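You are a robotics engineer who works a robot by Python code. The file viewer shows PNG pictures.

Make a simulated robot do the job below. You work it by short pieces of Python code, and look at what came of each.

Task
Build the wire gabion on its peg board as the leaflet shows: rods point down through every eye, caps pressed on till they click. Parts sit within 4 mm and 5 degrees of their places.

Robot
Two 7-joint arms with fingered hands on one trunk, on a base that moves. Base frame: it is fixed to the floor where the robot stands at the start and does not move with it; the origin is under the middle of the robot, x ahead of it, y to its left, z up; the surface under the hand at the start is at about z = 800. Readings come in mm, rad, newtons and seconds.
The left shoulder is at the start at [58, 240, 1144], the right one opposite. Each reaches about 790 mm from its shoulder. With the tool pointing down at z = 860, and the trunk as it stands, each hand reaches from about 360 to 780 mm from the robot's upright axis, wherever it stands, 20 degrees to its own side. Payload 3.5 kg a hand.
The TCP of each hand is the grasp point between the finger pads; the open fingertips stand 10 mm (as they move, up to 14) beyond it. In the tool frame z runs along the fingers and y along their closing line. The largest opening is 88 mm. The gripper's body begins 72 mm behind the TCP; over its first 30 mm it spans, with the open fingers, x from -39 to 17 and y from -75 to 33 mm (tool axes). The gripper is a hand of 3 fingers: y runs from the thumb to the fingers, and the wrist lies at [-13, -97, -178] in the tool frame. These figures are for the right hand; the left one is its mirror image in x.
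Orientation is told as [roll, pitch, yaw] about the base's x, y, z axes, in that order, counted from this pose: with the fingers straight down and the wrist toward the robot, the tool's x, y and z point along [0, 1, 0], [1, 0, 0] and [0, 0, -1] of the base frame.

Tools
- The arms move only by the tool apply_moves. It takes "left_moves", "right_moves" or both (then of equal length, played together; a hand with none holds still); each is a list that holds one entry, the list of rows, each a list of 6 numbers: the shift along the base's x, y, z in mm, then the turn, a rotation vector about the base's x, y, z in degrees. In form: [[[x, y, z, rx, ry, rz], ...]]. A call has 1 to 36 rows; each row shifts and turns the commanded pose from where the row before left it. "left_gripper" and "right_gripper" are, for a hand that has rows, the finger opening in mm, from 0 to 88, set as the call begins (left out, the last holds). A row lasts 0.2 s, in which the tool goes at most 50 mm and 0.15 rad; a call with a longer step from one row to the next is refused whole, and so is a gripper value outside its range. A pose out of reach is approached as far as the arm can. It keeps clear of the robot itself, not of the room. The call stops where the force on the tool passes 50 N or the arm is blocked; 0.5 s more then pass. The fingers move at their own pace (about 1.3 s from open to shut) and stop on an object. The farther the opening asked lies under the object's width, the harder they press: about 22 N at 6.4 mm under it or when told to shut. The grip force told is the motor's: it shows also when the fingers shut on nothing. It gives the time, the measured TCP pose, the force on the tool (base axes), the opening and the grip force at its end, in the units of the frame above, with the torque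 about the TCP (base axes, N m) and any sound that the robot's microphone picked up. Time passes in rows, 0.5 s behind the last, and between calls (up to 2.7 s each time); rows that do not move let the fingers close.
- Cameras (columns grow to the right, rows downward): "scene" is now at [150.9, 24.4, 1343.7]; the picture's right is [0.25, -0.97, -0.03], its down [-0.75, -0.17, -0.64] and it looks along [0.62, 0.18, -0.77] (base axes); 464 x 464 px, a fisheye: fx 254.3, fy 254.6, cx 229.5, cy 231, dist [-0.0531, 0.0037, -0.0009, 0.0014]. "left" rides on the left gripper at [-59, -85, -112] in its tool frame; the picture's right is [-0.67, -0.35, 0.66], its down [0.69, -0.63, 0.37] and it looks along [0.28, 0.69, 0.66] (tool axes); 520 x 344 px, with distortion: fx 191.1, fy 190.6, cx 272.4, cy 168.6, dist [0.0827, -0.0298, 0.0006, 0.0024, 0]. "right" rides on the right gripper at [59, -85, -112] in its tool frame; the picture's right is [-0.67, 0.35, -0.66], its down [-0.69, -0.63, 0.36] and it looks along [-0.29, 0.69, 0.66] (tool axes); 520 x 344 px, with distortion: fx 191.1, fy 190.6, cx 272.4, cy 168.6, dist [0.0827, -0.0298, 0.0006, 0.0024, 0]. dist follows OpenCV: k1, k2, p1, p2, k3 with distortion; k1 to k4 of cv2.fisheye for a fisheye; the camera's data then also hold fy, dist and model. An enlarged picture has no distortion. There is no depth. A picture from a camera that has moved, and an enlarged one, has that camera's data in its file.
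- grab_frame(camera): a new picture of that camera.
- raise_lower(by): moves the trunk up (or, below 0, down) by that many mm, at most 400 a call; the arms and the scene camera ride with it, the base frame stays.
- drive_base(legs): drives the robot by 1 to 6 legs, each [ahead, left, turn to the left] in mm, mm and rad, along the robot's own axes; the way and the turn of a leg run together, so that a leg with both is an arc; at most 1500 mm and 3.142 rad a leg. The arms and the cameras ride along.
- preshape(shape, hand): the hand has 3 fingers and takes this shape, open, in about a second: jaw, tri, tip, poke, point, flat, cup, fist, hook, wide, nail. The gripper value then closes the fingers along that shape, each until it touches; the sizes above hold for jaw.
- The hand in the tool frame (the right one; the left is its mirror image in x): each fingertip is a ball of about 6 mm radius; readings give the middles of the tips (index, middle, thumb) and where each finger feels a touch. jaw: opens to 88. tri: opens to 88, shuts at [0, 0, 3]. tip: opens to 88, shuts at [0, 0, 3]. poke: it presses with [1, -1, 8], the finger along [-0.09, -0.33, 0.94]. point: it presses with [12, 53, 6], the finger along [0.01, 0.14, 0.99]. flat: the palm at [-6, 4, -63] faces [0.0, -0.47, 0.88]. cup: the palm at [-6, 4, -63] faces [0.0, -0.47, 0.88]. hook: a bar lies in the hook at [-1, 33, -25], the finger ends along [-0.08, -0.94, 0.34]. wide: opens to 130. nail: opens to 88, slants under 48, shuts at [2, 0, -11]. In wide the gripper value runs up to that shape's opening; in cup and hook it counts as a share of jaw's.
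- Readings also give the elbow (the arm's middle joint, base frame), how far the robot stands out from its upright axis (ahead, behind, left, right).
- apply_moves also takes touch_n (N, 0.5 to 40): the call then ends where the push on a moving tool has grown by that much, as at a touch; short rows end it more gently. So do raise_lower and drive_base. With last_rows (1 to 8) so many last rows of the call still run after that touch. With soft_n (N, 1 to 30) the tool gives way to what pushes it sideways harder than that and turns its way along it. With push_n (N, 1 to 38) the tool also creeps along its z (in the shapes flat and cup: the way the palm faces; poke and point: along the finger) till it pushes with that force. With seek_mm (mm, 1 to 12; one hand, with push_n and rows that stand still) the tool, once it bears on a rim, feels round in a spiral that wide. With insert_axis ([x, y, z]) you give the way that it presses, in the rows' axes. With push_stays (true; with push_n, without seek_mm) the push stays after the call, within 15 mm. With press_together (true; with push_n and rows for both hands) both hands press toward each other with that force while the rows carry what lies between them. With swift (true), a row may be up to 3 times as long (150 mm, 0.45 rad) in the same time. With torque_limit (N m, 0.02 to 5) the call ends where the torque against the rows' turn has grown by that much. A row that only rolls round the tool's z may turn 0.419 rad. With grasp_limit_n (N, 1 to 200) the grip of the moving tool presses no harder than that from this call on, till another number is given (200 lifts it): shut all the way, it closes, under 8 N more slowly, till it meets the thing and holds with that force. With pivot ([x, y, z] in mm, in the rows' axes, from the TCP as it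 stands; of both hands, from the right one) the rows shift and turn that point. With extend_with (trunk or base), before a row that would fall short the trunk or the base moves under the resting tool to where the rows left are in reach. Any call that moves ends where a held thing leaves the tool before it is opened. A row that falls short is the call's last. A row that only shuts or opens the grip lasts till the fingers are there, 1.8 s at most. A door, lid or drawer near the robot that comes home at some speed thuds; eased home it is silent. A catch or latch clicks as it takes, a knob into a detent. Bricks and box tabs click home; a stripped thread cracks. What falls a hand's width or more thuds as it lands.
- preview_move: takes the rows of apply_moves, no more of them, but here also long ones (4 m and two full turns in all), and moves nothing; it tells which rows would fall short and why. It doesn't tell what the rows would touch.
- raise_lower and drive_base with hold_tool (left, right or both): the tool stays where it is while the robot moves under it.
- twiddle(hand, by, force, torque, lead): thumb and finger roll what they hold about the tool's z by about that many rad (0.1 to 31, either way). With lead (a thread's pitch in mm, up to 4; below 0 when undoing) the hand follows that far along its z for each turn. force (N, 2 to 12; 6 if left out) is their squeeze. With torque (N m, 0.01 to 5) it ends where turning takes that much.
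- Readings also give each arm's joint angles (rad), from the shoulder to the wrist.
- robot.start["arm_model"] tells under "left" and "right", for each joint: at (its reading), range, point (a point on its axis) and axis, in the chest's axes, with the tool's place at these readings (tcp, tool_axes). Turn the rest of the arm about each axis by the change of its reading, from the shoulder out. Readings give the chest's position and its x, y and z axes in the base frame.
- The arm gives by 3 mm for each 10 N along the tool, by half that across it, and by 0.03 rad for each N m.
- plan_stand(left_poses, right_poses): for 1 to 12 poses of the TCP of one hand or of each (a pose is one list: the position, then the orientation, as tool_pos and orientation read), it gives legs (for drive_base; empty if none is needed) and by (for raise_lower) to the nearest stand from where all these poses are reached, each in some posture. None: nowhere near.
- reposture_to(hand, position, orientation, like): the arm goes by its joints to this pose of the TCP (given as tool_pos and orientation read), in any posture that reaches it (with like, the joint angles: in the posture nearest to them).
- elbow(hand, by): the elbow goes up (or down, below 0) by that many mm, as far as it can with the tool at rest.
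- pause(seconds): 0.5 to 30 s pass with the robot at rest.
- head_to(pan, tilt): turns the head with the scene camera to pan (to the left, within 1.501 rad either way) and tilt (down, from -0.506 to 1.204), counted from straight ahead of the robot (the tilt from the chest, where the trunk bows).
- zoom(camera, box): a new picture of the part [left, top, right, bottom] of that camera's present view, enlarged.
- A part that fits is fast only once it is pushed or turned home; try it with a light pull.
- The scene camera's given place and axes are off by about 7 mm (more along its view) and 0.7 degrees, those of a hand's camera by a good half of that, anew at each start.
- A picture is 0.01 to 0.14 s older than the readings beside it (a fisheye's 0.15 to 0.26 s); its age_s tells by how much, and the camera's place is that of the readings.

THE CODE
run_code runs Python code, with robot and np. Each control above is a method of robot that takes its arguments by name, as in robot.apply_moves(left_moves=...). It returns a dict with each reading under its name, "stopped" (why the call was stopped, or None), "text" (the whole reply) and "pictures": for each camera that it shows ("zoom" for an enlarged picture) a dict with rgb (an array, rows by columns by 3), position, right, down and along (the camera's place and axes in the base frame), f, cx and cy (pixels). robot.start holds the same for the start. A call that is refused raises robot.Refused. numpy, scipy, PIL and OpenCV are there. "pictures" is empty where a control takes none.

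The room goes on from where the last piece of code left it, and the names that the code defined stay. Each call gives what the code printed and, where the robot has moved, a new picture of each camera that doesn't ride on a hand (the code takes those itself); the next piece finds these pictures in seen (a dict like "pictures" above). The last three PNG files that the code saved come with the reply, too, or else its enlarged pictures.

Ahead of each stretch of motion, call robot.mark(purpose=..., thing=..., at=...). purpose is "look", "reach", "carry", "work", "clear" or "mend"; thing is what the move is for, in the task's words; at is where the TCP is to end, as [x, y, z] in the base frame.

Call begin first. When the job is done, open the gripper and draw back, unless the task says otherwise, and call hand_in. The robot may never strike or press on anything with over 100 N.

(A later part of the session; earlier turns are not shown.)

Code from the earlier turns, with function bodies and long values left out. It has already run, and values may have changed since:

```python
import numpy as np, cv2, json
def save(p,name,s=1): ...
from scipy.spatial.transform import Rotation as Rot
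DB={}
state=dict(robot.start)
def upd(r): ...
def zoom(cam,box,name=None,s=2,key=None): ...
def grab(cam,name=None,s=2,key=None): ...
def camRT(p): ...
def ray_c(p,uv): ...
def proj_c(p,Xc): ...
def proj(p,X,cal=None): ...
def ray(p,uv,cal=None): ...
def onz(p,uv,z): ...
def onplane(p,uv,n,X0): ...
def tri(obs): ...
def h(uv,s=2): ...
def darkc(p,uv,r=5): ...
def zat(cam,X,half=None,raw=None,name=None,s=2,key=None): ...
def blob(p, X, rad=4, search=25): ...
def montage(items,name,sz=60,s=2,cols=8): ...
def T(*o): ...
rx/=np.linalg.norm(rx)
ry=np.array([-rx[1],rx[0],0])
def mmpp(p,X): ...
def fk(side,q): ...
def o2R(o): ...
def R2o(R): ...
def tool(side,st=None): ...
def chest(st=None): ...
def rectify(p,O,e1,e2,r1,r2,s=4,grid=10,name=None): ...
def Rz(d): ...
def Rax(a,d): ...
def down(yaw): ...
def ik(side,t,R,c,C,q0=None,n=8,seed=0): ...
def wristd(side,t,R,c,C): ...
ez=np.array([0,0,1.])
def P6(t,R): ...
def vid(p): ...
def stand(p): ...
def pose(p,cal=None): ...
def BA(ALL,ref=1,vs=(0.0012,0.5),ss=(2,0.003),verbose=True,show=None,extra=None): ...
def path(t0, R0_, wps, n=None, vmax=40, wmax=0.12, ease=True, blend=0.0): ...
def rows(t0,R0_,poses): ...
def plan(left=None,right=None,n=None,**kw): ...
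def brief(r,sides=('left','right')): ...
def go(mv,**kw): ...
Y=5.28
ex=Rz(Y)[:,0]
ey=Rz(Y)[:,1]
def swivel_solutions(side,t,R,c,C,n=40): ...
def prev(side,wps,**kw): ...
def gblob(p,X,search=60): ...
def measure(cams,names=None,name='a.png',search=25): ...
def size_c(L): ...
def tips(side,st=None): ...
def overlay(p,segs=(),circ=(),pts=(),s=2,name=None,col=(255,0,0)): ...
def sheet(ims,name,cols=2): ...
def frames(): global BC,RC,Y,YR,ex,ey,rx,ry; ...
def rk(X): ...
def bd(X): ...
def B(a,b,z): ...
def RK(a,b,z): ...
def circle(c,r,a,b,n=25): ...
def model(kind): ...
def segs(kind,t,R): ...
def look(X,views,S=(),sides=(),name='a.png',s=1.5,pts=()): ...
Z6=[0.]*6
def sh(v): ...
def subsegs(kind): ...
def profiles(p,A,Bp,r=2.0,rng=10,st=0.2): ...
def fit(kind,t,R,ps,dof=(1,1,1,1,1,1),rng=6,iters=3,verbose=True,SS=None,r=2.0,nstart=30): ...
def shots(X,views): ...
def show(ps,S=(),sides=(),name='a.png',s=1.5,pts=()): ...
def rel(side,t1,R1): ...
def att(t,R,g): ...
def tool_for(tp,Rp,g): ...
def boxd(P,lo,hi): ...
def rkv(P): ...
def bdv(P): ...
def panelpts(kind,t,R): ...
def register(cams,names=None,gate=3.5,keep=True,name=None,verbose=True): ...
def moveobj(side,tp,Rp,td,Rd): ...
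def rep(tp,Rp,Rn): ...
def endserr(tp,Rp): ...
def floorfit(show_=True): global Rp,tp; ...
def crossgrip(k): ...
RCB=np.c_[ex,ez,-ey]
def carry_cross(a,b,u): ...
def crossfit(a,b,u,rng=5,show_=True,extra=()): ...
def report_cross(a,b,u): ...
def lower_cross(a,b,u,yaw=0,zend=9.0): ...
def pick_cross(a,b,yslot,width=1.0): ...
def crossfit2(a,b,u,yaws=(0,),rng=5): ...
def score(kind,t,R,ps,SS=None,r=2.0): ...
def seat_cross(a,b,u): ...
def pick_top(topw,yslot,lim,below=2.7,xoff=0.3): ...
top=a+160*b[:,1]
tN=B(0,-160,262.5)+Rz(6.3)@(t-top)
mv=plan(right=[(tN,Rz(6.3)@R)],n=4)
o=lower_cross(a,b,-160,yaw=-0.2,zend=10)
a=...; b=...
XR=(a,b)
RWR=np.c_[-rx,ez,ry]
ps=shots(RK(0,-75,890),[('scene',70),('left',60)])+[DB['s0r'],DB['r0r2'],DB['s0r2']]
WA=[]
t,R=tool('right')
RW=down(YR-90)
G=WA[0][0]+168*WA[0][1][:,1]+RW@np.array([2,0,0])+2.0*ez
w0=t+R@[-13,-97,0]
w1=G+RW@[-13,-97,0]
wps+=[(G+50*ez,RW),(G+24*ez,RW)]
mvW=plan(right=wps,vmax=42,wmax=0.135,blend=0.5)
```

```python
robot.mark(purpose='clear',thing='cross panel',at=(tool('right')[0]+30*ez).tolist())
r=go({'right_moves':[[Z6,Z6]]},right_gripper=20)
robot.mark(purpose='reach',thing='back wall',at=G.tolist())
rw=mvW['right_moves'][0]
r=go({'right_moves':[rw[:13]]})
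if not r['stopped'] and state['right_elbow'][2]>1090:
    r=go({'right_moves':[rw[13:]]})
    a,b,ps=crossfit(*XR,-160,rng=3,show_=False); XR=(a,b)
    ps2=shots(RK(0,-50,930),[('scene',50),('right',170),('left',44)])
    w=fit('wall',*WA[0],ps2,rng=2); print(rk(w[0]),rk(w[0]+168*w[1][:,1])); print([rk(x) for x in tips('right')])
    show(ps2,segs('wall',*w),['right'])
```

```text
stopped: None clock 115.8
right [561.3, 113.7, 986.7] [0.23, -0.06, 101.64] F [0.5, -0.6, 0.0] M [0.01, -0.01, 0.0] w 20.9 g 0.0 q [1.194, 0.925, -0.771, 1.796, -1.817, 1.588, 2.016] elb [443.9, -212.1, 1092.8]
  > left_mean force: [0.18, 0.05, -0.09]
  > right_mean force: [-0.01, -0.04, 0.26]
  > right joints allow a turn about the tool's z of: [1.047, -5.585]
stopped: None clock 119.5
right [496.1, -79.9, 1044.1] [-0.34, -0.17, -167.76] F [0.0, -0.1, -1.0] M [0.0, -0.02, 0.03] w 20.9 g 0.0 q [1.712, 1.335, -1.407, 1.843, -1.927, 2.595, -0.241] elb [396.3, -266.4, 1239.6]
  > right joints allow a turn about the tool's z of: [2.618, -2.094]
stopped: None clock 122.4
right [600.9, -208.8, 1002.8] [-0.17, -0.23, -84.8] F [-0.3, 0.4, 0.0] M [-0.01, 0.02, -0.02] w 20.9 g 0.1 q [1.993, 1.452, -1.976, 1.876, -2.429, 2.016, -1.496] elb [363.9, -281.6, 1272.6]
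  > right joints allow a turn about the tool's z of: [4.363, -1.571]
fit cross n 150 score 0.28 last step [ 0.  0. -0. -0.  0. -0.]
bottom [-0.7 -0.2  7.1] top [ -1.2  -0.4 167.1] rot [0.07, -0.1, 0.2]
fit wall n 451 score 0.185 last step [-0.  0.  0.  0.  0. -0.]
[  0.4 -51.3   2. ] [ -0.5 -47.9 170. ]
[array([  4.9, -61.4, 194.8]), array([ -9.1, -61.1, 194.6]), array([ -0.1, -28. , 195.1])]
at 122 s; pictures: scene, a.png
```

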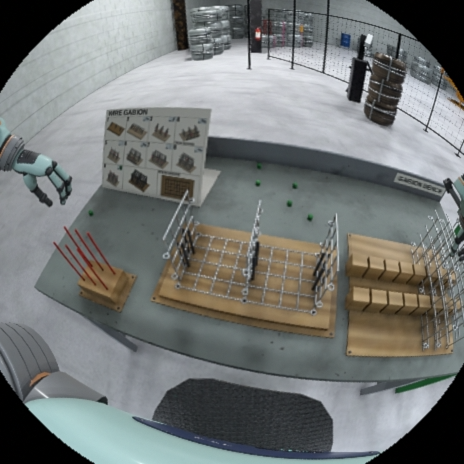

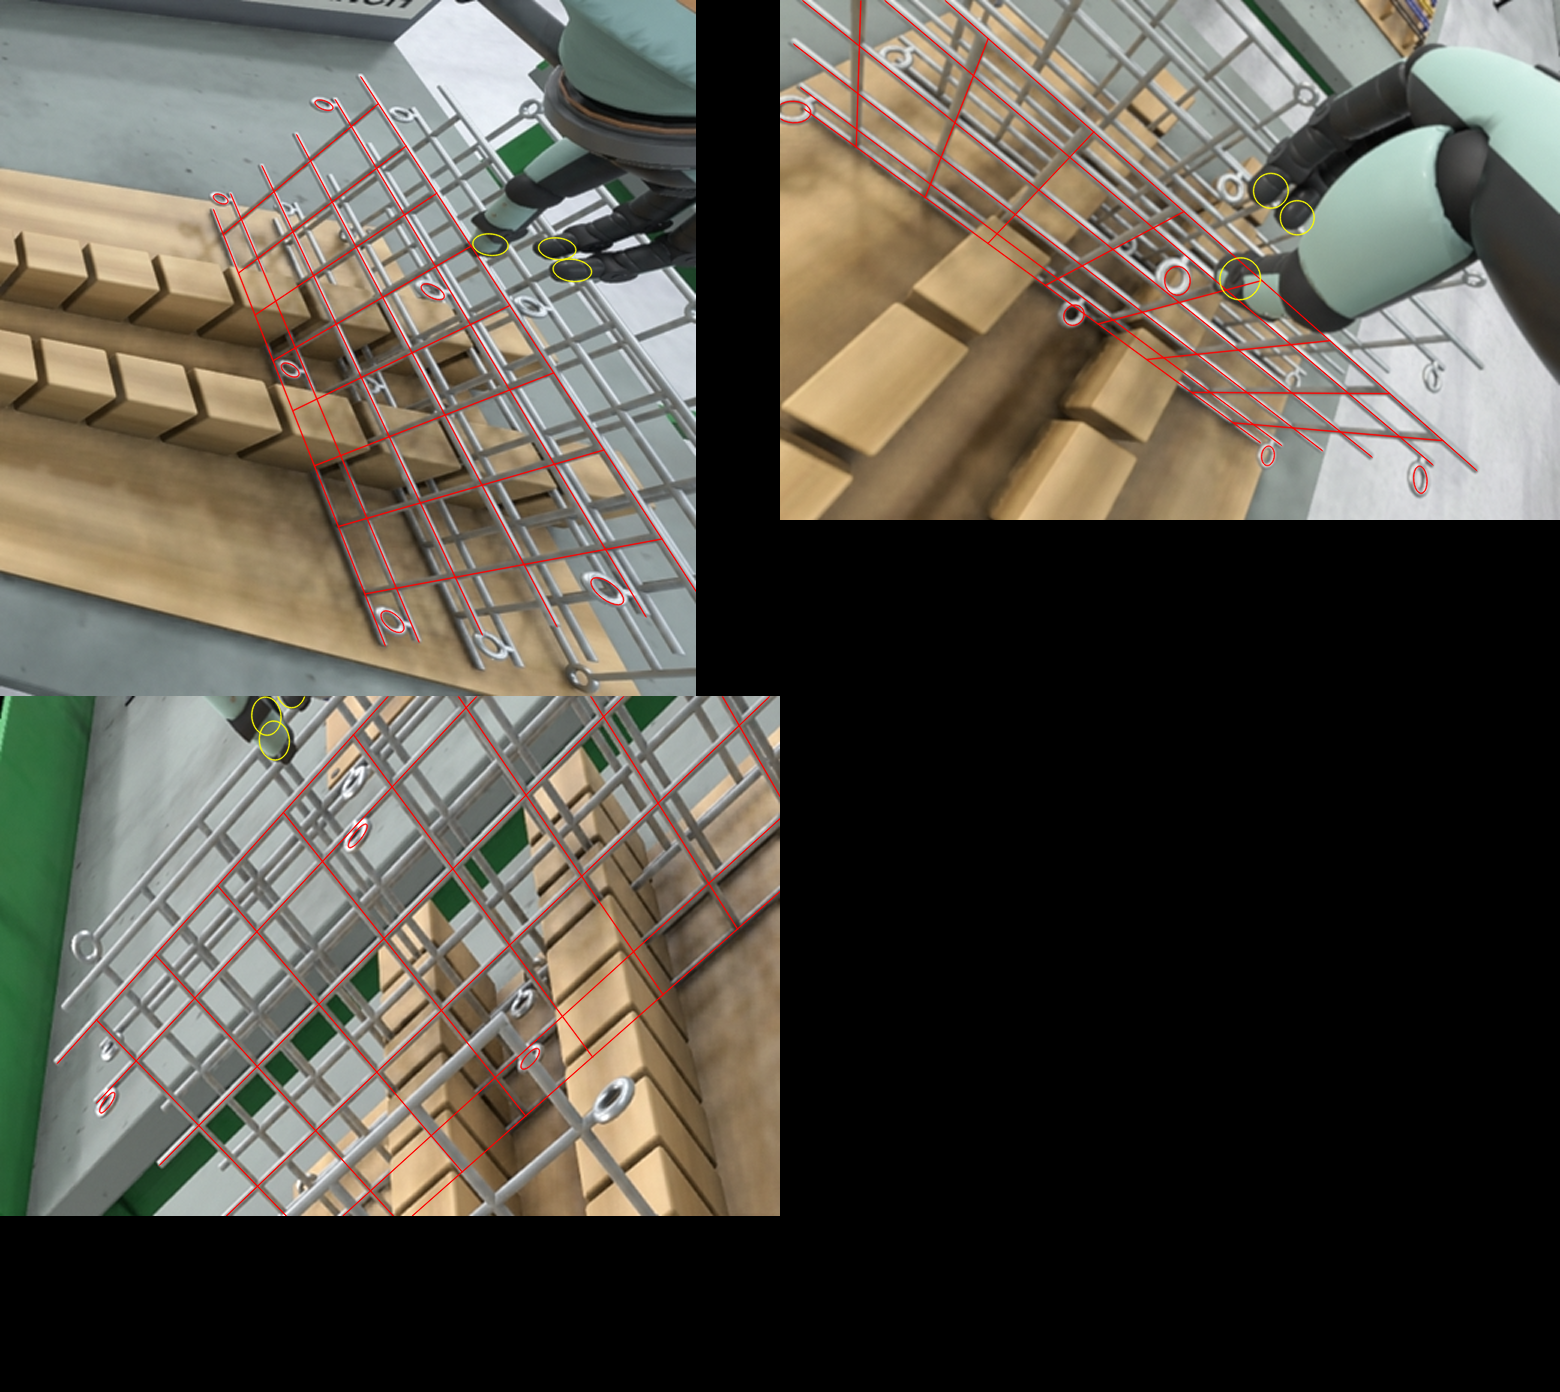

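```python
pick_top(w[0]+168*w[1][:,1],-50,12,below=3.0,xoff=-0.8)
robot.mark(purpose='carry',thing='back wall',at=B(90,0,171).tolist())
r=go({'right_moves':[[sh(4*ez),sh(10*ez),sh(10*ez),Z6,Z6,Z6]]}); print(state['right_fingertips'])
ps=shots(RK(0,-50,950),[('scene',50),('right',170),('left',44)])
w=fit('wall',w[0]+24*ez,w[1],ps,rng=5); print(rk(w[0]),rk(w[0]+168*w[1][:,1]),np.degrees(Rot.from_matrix(RWR.T@w[1]).as_rotvec()),rel('right',w[0]+168*w[1][:,1],w[1])[0])
show(ps,segs('wall',*w),['right'])
```

```text
stopped: None clock 123.4
right [603.1, -211.6, 973.9] [-0.17, -0.23, -84.8] F [0.4, 0.4, -0.2] M [0.01, 0.02, 0.02] w 20.9 g 0.0 q [1.915, 1.436, -1.965, 1.866, -2.433, 1.946, -1.429] elb [370.7, -282.9, 1260.5]
  > right joints allow a turn about the tool's z of: [4.363, -1.745]
stopped: None clock 125.8
right [602.8, -210.9, 974.4] [-0.17, -0.23, -84.91] F [-0.3, -0.4, -1.0] M [0.0, 0.0, -0.03] w 0.0 g 12.1 q [1.916, 1.436, -1.965, 1.868, -2.433, 1.95, -1.429] elb [369.4, -281.9, 1264.9]
  > left_mean force: [-0.03, -0.03, -0.09]
  > right_mean force: [0.01, -0.23, 0.06]
  > right_touch: [[4.8, 0.9, -3.4], -, [0.1, -2.2, -3.8]]
  > right joints allow a turn about the tool's z of: [4.363, -1.745]
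[[5.5, 1.7, 3.1], [-8.2, 1.1, 2.5], [0.0, -5.3, 1.7]]
stopped: None clock 127.9
right [603.0, -213.1, 999.2] [-0.17, -0.23, -84.91] F [-0.2, -0.3, -2.6] M [0.01, 0.01, -0.03] w 0.0 g 12.3 q [1.981, 1.456, -1.974, 1.868, -2.431, 2.004, -1.496] elb [364.9, -281.6, 1271.8]
  > left_mean force: [0.09, 0.12, 0.13]
  > right_mean force: [-0.08, 0.14, -3.0]
  > right_touch: [[5.7, 1.0, -4.6], -, [-0.1, -2.5, -3.9]]
  > right joints allow a turn about the tool's z of: [4.363, -1.571]
[[5.7, 1.1, 2.5], [-8.2, 1.1, 2.5], [0.0, -3.7, 1.4]]
fit wall n 434 score 0.244 last step [ 0.  0. -0. -0.  0.  0.]
[  5.2 -50.7  31.5] [  0.2 -48.4 199.4] [ 0.8  0.9 -1.7] [-1.7 -1.1 -6.1]
at 128 s; pictures: scene, a.png
```

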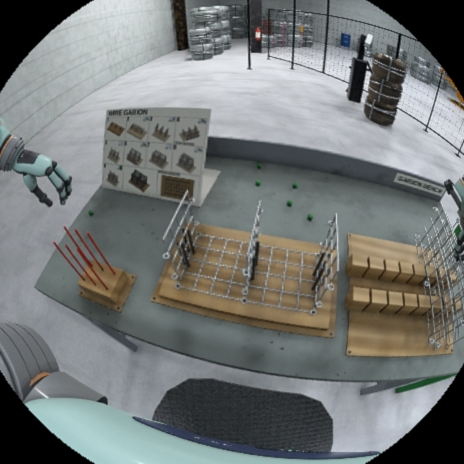

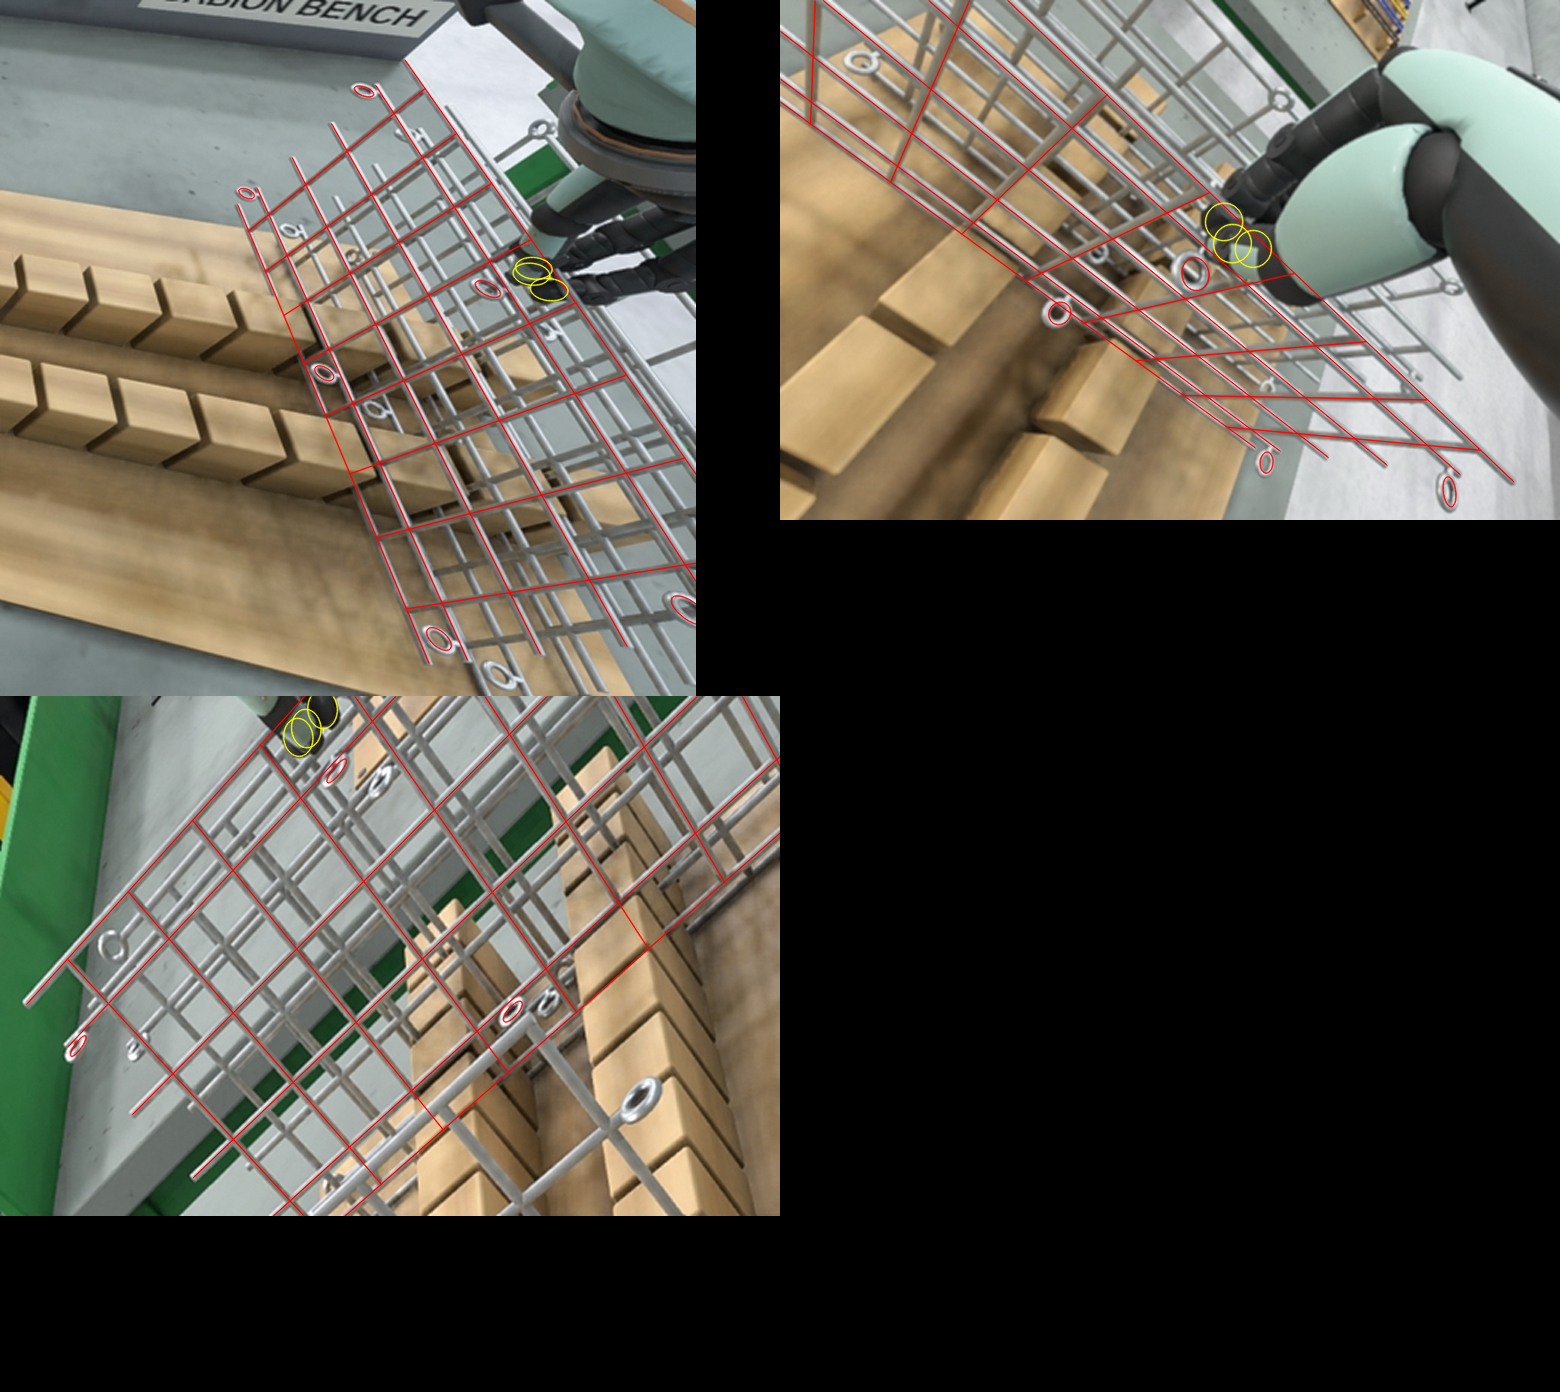

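```python
LEAF=onz(DB['s0b'],h([(333,201),(0,158)]),800); print('leaflet bottom',LEAF,bd(LEAF))
RWB=np.c_[-ey,ez,-ex]; print(np.linalg.det(RWB))
t,R=tool('right'); gW=rel('right',*w)
RT=down(Y); top=B(116,0,12+168); tT=top-RT@rel('right',w[0]+168*w[1][:,1],w[1])[0]
wps=[(t+36*ez,R),(t+52*ez+55*ry+20*rx,Rz(3)@R),(np.array([690,-55,1050.]),down(-48)),(np.array([725,70,1045.]),down(-12)),(np.array([705,200,1025.]),down(Y)),(tT+3*ez+10*ex,RT),(tT,RT)]
ps_=path(t,R,wps,vmax=26,wmax=0.085,blend=1.0)
for a_,b_ in ps_:
    P=panelpts('wall',*att(a_,b_,gW))
    print(a_,'wall2',boxd(rkv(P),[-170,-160,0],[170,-80,980]).min().round(),'blocks',boxd(rkv(P),[-80,-200,0],[80,195,856]).min().round(),'cross',boxd(bdv(P),[-88,-168,0],[88,168,992]).min().round(),'low',P[:,2].min().round())
mv={'right_moves':[rows(t,R,ps_)+[Z6]*3]}; print(len(mv['right_moves'][0]),robot.preview_move(**mv)['text'])
```

```text
leaflet bottom [[731.4 491.8 800. ]
 [725.6 792.1 800. ]] [[202.5 201.3 -19.5]
 [223.5 501.  -19.5]]
1.0
[ 603.  -213.1 1011.9] wall2 27.0 blocks 0.0 cross 305.0 low 845.0
[ 605.1 -205.1 1030.9] wall2 34.0 blocks 11.0 cross 298.0 low 864.0
[ 609.7 -187.6 1042.4] wall2 47.0 blocks 22.0 cross 282.0 low 876.0
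[ 616.6 -165.5 1048. ] wall2 65.0 blocks 27.0 cross 260.0 low 881.0
[ 625.  -147.3 1050.8] wall2 72.0 blocks 30.0 cross 243.0 low 884.0
[ 634.9 -132.6 1050.9] wall2 73.0 blocks 30.0 cross 229.0 low 884.0
[ 645.  -118.4 1050.7] wall2 73.0 blocks 29.0 cross 211.0 low 884.0
[ 655.1 -104.2 1050.6] wall2 73.0 blocks 28.0 cross 195.0 low 884.0
[ 665.2  -90.  1050.4] wall2 74.0 blocks 27.0 cross 180.0 low 883.0
[ 675.3  -75.8 1050.2] wall2 75.0 blocks 27.0 cross 168.0 low 883.0
[ 684.7  -61.3 1050. ] wall2 77.0 blocks 27.0 cross 155.0 low 883.0
[ 692.   -45.9 1049.6] wall2 81.0 blocks 26.0 cross 142.0 low 882.0
[ 697.1  -29.7 1049. ] wall2 86.0 blocks 26.0 cross 129.0 low 882.0
[ 701.7  -13.2 1048.3] wall2 93.0 blocks 25.0 cross 115.0 low 881.0
[ 706.3    3.3 1047.7] wall2 100.0 blocks 24.0 cross 104.0 low 880.0
[ 710.9   19.8 1047. ] wall2 109.0 blocks 24.0 cross 95.0 low 880.0
[ 715.5   36.2 1046.4] wall2 118.0 blocks 23.0 cross 86.0 low 879.0
[ 720.2   52.7 1045.7] wall2 129.0 blocks 23.0 cross 77.0 low 878.0
[ 722.5   71.5 1044.2] wall2 142.0 blocks 30.0 cross 68.0 low 877.0
[ 721.3   93.6 1041.3] wall2 162.0 blocks 36.0 cross 58.0 low 874.0
[ 717.6  118.3 1037.6] wall2 185.0 blocks 41.0 cross 53.0 low 870.0
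[ 713.8  143.1 1033.8] wall2 209.0 blocks 47.0 cross 51.0 low 867.0
[ 709.9  167.8 1029.9] wall2 233.0 blocks 50.0 cross 49.0 low 863.0
[ 705.4  192.3 1025.5] wall2 257.0 blocks 52.0 cross 47.0 low 858.0
[ 699.1  215.9 1019.5] wall2 281.0 blocks 51.0 cross 40.0 low 852.0
[ 691.1  238.7 1012.2] wall2 304.0 blocks 55.0 cross 34.0 low 845.0
[ 683.   261.5 1004.6] wall2 327.0 blocks 69.0 cross 27.0 low 837.0
[673.1 281.6 997.1] wall2 348.0 blocks 84.0 cross 19.0 low 830.0
[664.1 285.4 993.4] wall2 352.0 blocks 86.0 cross 10.0 low 826.0
32 every row is in reach
right fingertips at the last pose, as now bent (base frame): [[665.0, 292.0, 989.0], [666.0, 277.0, 990.0], [660.0, 286.0, 991.0]]
at 128 s; pictures: scene
```

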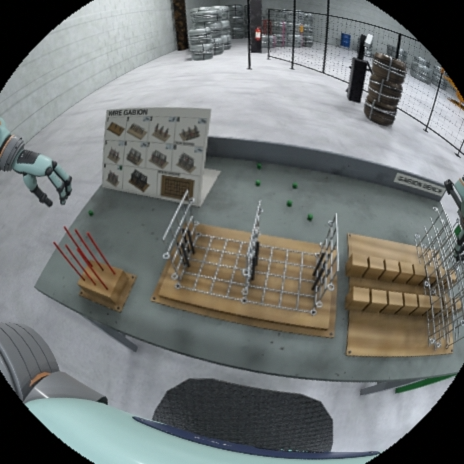

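```python
def report_wall(w,Rn,v):
    a,b=w; f=lambda u,hh: (bd(a+b@[u,hh,0])-[v,0,0]); sg=1 if (b[:,0]@ey)>0 else -1
    print('bottom',f(0,0),'top',f(0,168),'rot',np.degrees(Rot.from_matrix(Rn.T@b).as_rotvec()).round(2).tolist(),'| bottom L',f(160*sg,0),'R',f(-160*sg,0))
def wallfit(w,Rn,v,yaws=(0,),tilts=(0,),rng=5,show_=True,per=False):
    a,b=w; register(['scene','right','left'],verbose=False); top=a+168*b[:,1]
    ps=shots(a+84*b[:,1],[('scene',85),('right',200),('left',100)]); best=None
    for y in yaws:
      for tl in tilts:
        b0=Rz(y)@b@Rax([0,0,1],tl); a1,b1=fit('wall',top-168*b0[:,1],b0,ps,rng=rng,verbose=False,nstart=20); sc=score('wall',a1,b1,ps)
        if best is None or sc>best[0]: best=(sc,a1,b1)
    print('score',round(best[0],3)); w=best[1:]; report_wall(w,Rn,v)
    if per:
        for p in ps:
            if p is not None: print(p['cam'],end=' '); report_wall(fit('wall',*w,[p],rng=2,verbose=False,nstart=8),Rn,v)
    if show_: show(ps,segs('wall',*w))
    return w,ps
ps2_=path(t,R,wps[:5],vmax=26,wmax=0.085,blend=1.0)
r=go({'right_moves':[rows(t,R,ps2_)+[Z6]*3]})
w,ps=wallfit(att(*tool('right'),gW),RWB,90,yaws=(-10,-5,0,5,10),tilts=(-2,2),per=True)
```

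```text
stopped: None clock 134.4
right [705.0, 200.2, 1023.3] [0.06, 0.46, 5.39] F [0.3, 0.2, -3.3] M [0.01, 0.02, -0.03] w 0.0 g 11.7 q [1.941, 0.665, -1.604, 1.433, -2.238, 1.349, -2.22] elb [478.0, -75.9, 1249.7]
  > left_mean force: [-0.03, 0.14, 0.34]
  > right_mean force: [-0.01, 0.26, -3.01]
  > right_touch: [[3.9, -0.2, -4.3], [-9.7, 2.4, -3.5], [0.5, -2.5, -3.0]]
  > right joints allow a turn about the tool's z of: [1.222, -0.524]
score 0.214
bottom [ 58.6 -91.2  46.7] top [ 59.5 -87.8 214.7] rot [-0.5, 18.97, 1.1] | bottom L [ 6.5 60.  43.9] R [ 110.6 -242.5   49.5]
scene bottom [ 58.9 -90.3  45.7] top [ 60.5 -87.9 213.7] rot [-0.7, 19.61, 0.71] | bottom L [ 5.1 60.4 44.1] R [ 112.6 -241.    47.3]
right bottom [ 59.6 -92.1  45. ] top [ 60.8 -88.4 213. ] rot [-0.62, 18.86, 1.18] | bottom L [ 7.9 59.3 42.1] R [ 111.3 -243.5   48. ]
left bottom [ 58.6 -92.6  46.4] top [ 59.7 -88.5 214.3] rot [-0.63, 18.92, 1.33] | bottom L [ 6.7 58.7 43. ] R [ 110.5 -243.9   49.7]
at 134 s; pictures: scene, a.png
```

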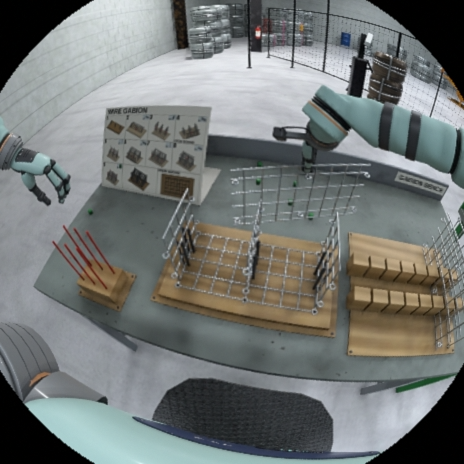

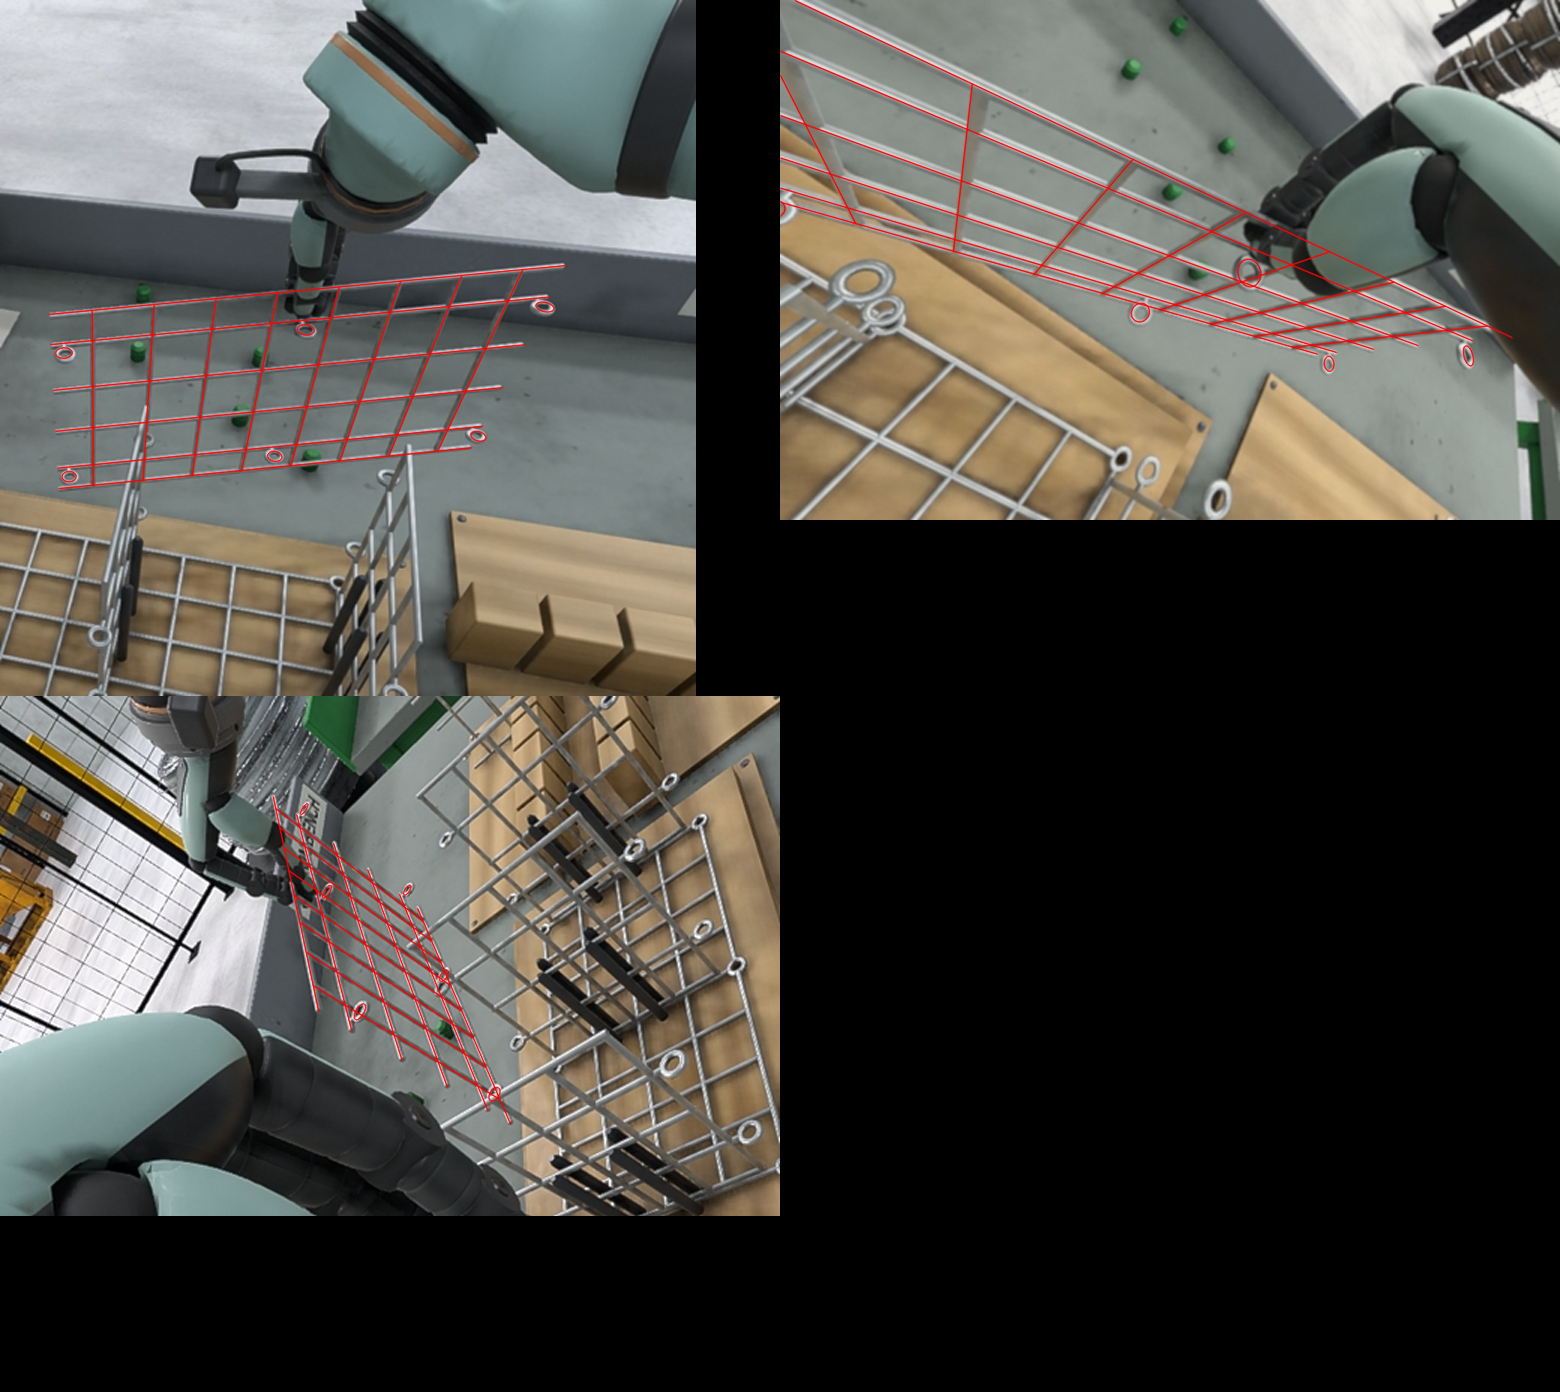

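```python
def wallpose(w,v,u,z,Rn):
    # translate + yaw only; keep hanging tilt
    a,b=w; t,R=tool('right'); yaw=-np.degrees(np.arctan2(np.cross(Rn[:,0],b[:,0])[2],Rn[:,0]@b[:,0])); Q=Rz(yaw)
    return B(v,u,z)+Q@(t-a),Q@R
t,R=tool('right'); gW=rel('right',*w)
p1=wallpose(w,148,-70,42,RWB); p2=wallpose(w,128,-8,22,RWB); p3=wallpose(w,116,0,12,RWB)
mv=plan(right=[p1,p2,p3],vmax=16,wmax=0.05,blend=1.0); mv['right_moves'][0]+=[Z6]*4; pv=robot.preview_move(**mv)['text']; print(pv.split('\n')[0])
if pv.startswith('every'):
    r=go(mv)
    w,ps=wallfit(att(*tool('right'),gW),RWB,90,yaws=(-4,0,4),per=True)
```

```text
every row is in reach
stopped: None clock 137.9
right [664.4, 287.4, 989.2] [0.11, 0.06, -13.64] F [-0.1, 0.3, -2.9] M [0.0, 0.02, 0.03] w 0.0 g 12.2 q [2.011, 0.302, -1.684, 1.215, -2.29, 1.595, -1.887] elb [470.5, 33.6, 1236.4]
  > left_mean force: [-0.3, -0.08, 0.22]
  > right_mean force: [-0.21, -0.24, -3.01]
  > right_touch: [[3.1, 0.6, -3.9], -, [0.1, -2.0, -2.5]]
  > right joints allow a turn about the tool's z of: [0.524, -1.047]
score 0.161
bottom [32.5  1.4  8.8] top [ 31.4   2.7 176.8] rot [0.38, -1.71, 0.45] | bottom L [ 37.2 161.3   7.5] R [  27.7 -158.5   10. ]
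scene bottom [36.9  0.8 10.9] top [ 28.6   2.5 178.7] rot [2.85, -0.81, 0.56] | bottom L [ 39.2 160.8   9.4] R [  34.7 -159.2   12.4]
right bottom [32.1  2.8 10.8] top [ 30.2   3.4 178.7] rot [0.63, -1.56, 0.19] | bottom L [ 36.4 162.7  10.2] R [  27.7 -157.1   11.3]
left bottom [29.3  1.9 11.8] top [ 27.5   2.3 179.8] rot [0.6, -1.61, 0.13] | bottom L [ 33.8 161.8  11.5] R [  24.8 -158.1   12.2]
at 138 s; pictures: scene, a.png
```

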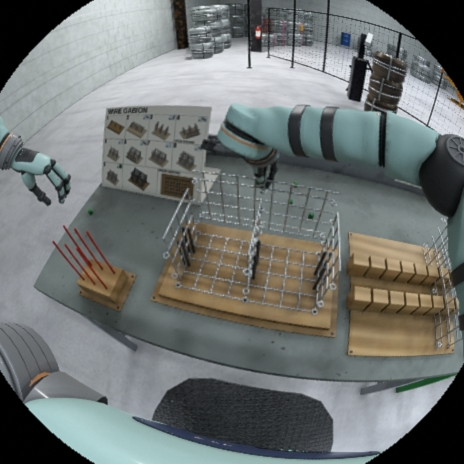

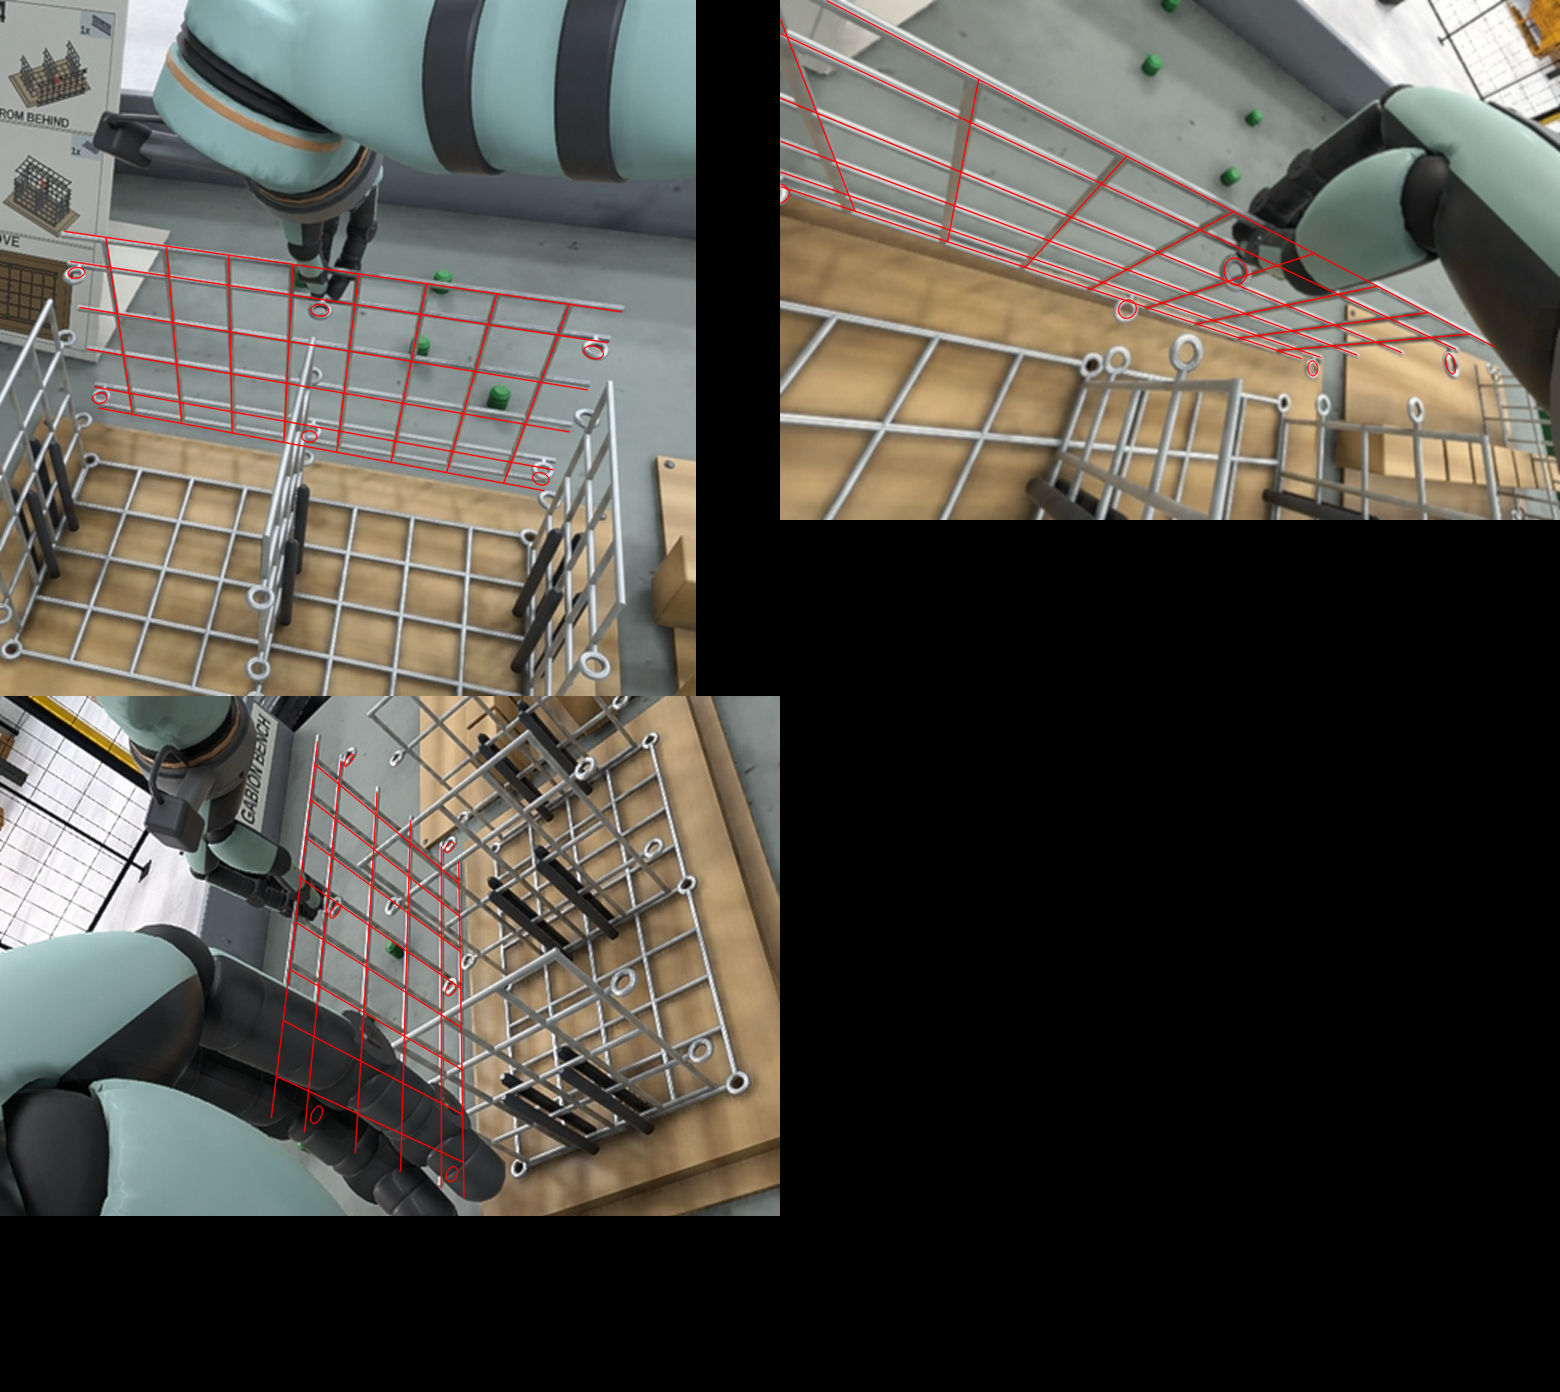

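```python
d=-19*ex-2.0*ey-5*ez
r=go({'right_moves':[[sh(d*f) for f in(0.08,0.17,0.25,0.25,0.17,0.08)]+[Z6]*7]})
w,ps=wallfit((B(100,0,6),RWB),RWB,90,yaws=(-2,0,2),per=True)
register(['scene','right','left'],keep=False)
```

```text
stopped: None clock 140.6
right [645.7, 283.9, 982.7] [0.11, 0.06, -13.64] F [-0.4, 0.2, -3.4] M [-0.05, 0.01, -0.02] w 0.0 g 12.1 q [2.018, 0.328, -1.693, 1.319, -2.307, 1.613, -1.813] elb [470.5, 26.4, 1241.9]
  > left_mean force: [0.0, -0.3, 0.07]
  > right_mean force: [0.0, 0.14, -3.05]
  > right_touch: [[3.0, 1.1, -3.4], -, [0.5, -1.7, -2.0]]
  > right joints allow a turn about the tool's z of: [0.698, -1.222]
score 0.211
bottom [11.  -1.6  4.9] top [ 10.   -0.2 172.9] rot [0.37, -4.52, 0.45] | bottom L [ 23.7 157.9   3.7] R [  -1.6 -161.1    6.1]
scene bottom [ 9.9 -1.1  4.8] top [  9.7  -0.1 172.8] rot [0.11, -4.29, 0.33] | bottom L [ 21.9 158.5   3.9] R [  -2.  -160.6    5.7]
right bottom [12.1 -2.   4.4] top [ 10.5  -0.8 172.4] rot [0.58, -4.33, 0.4] | bottom L [ 24.2 157.6   3.4] R [   0.  -161.5    5.5]
left bottom [ 9.8 -1.2  6. ] top [  8.6  -0.4 174. ] rot [0.43, -4.27, 0.26] | bottom L [ 21.8 158.4   5.3] R [  -2.1 -160.7    6.7]
scene fix [-0.1  0.3  0.1] [ 0.3 -0.4  0. ] {'sFL': 0.1, 'sFR': 0.1, 'rFL': 0.1, 'rBL': 0.2, 'bFL': 0.2, 'bFR': 0.1, 'bBR': 0.3}
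left fix [-1.3 -1.1 -0.2] [-0.4  0.6  0.3] {'sFL': 0.4, 'sFR': 0.6, 'sBL': 0.4, 'rFL': 0.2, 'bFL': 0.4, 'bFR': 0.1}
at 141 s; pictures: scene, a.png
```

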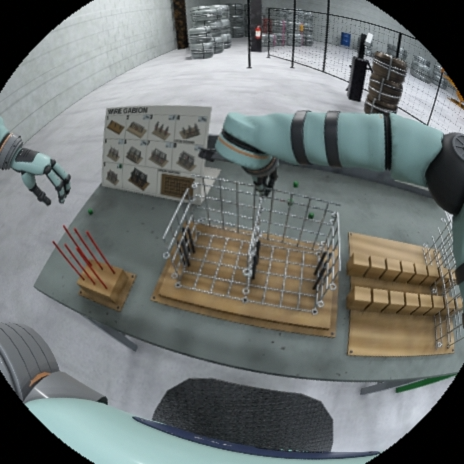

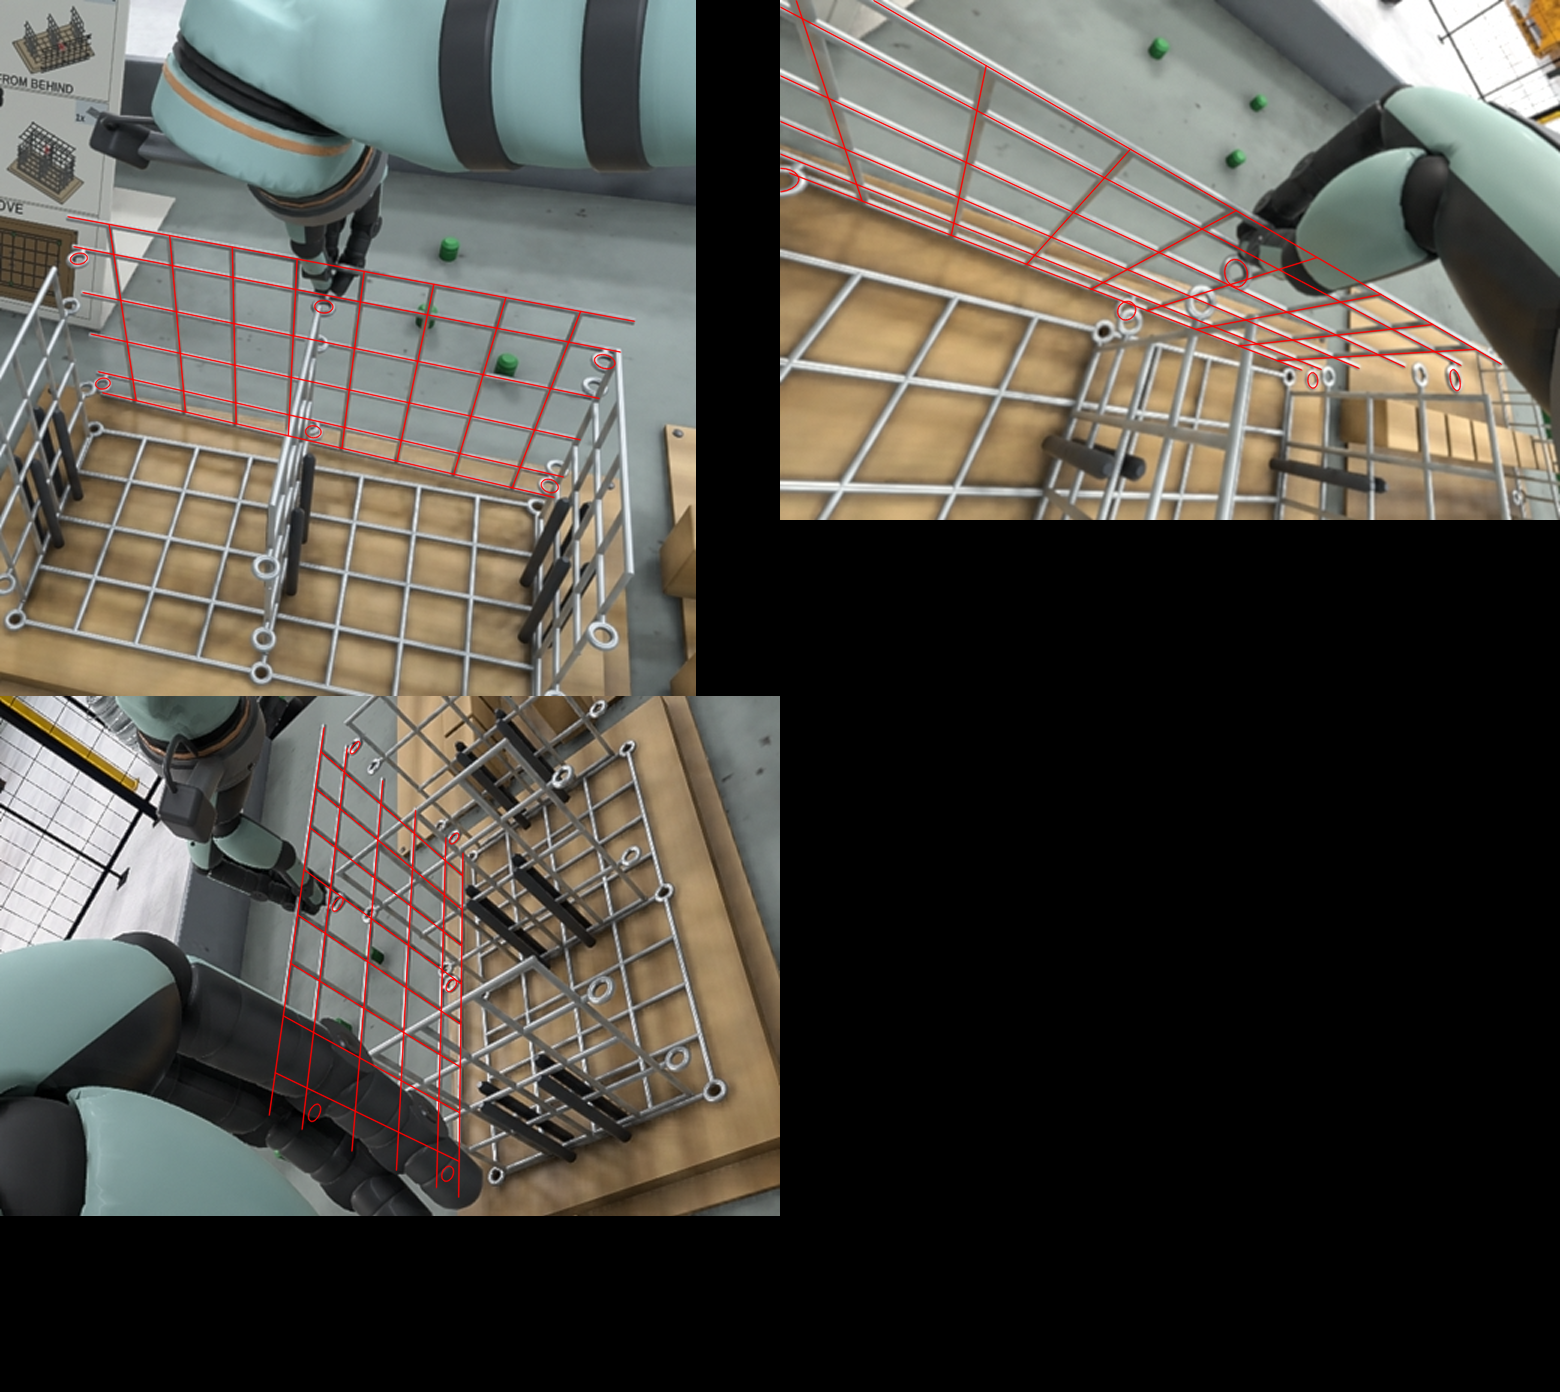

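```python
d=-10.6*ex+1.3*ey-0.5*ez
r=go({'right_moves':[[sh(d*f)[:5]+[4.0*f] for f in(0.08,0.14,0.2,0.2,0.17,0.13,0.08)]+[Z6]*5]},touch_n=4)
w,ps=wallfit((B(90,0,4.5),RWB),RWB,90,yaws=(-2,0,2),per=True)
```

```text
stopped: None clock 143.2
right [636.4, 284.6, 982.8] [-0.29, 0.17, -9.85] F [0.0, -0.1, -2.6] M [-0.05, 0.02, -0.03] w 0.0 g 12.0 q [1.995, 0.353, -1.66, 1.384, -2.351, 1.614, -1.838] elb [472.6, 17.3, 1240.5]
  > left_mean force: [0.29, -0.16, 0.1]
  > right_mean force: [0.16, 0.01, -3.11]
  > right_touch: [[4.9, -0.3, -4.1], -, [1.8, -1.9, -3.3]]
  > right joints allow a turn about the tool's z of: [0.873, -1.047]
score 0.178
bottom [3.5 3.7 5. ] top [  1.    2.5 172.9] rot [0.83, 0.97, -0.38] | bottom L [  0.8 163.6   6. ] R [   6.2 -156.3    3.9]
scene bottom [1.5 3.4 5.7] top [ -0.3   2.5 173.7] rot [0.59, 0.98, -0.33] | bottom L [ -1.3 163.4   6.6] R [   4.2 -156.5    4.8]
right bottom [7.9 4.2 5.3] top [  1.    2.7 173.1] rot [2.36, 1.12, -0.48] | bottom L [  4.8 164.2   6.6] R [  11.1 -155.8    4. ]
left bottom [5.3 3.4 6.4] top [ -0.8   1.7 174.3] rot [2.07, 1.14, -0.54] | bottom L [  2.1 163.3   7.8] R [   8.5 -156.6    4.9]
at 143 s; pictures: scene, a.png
```

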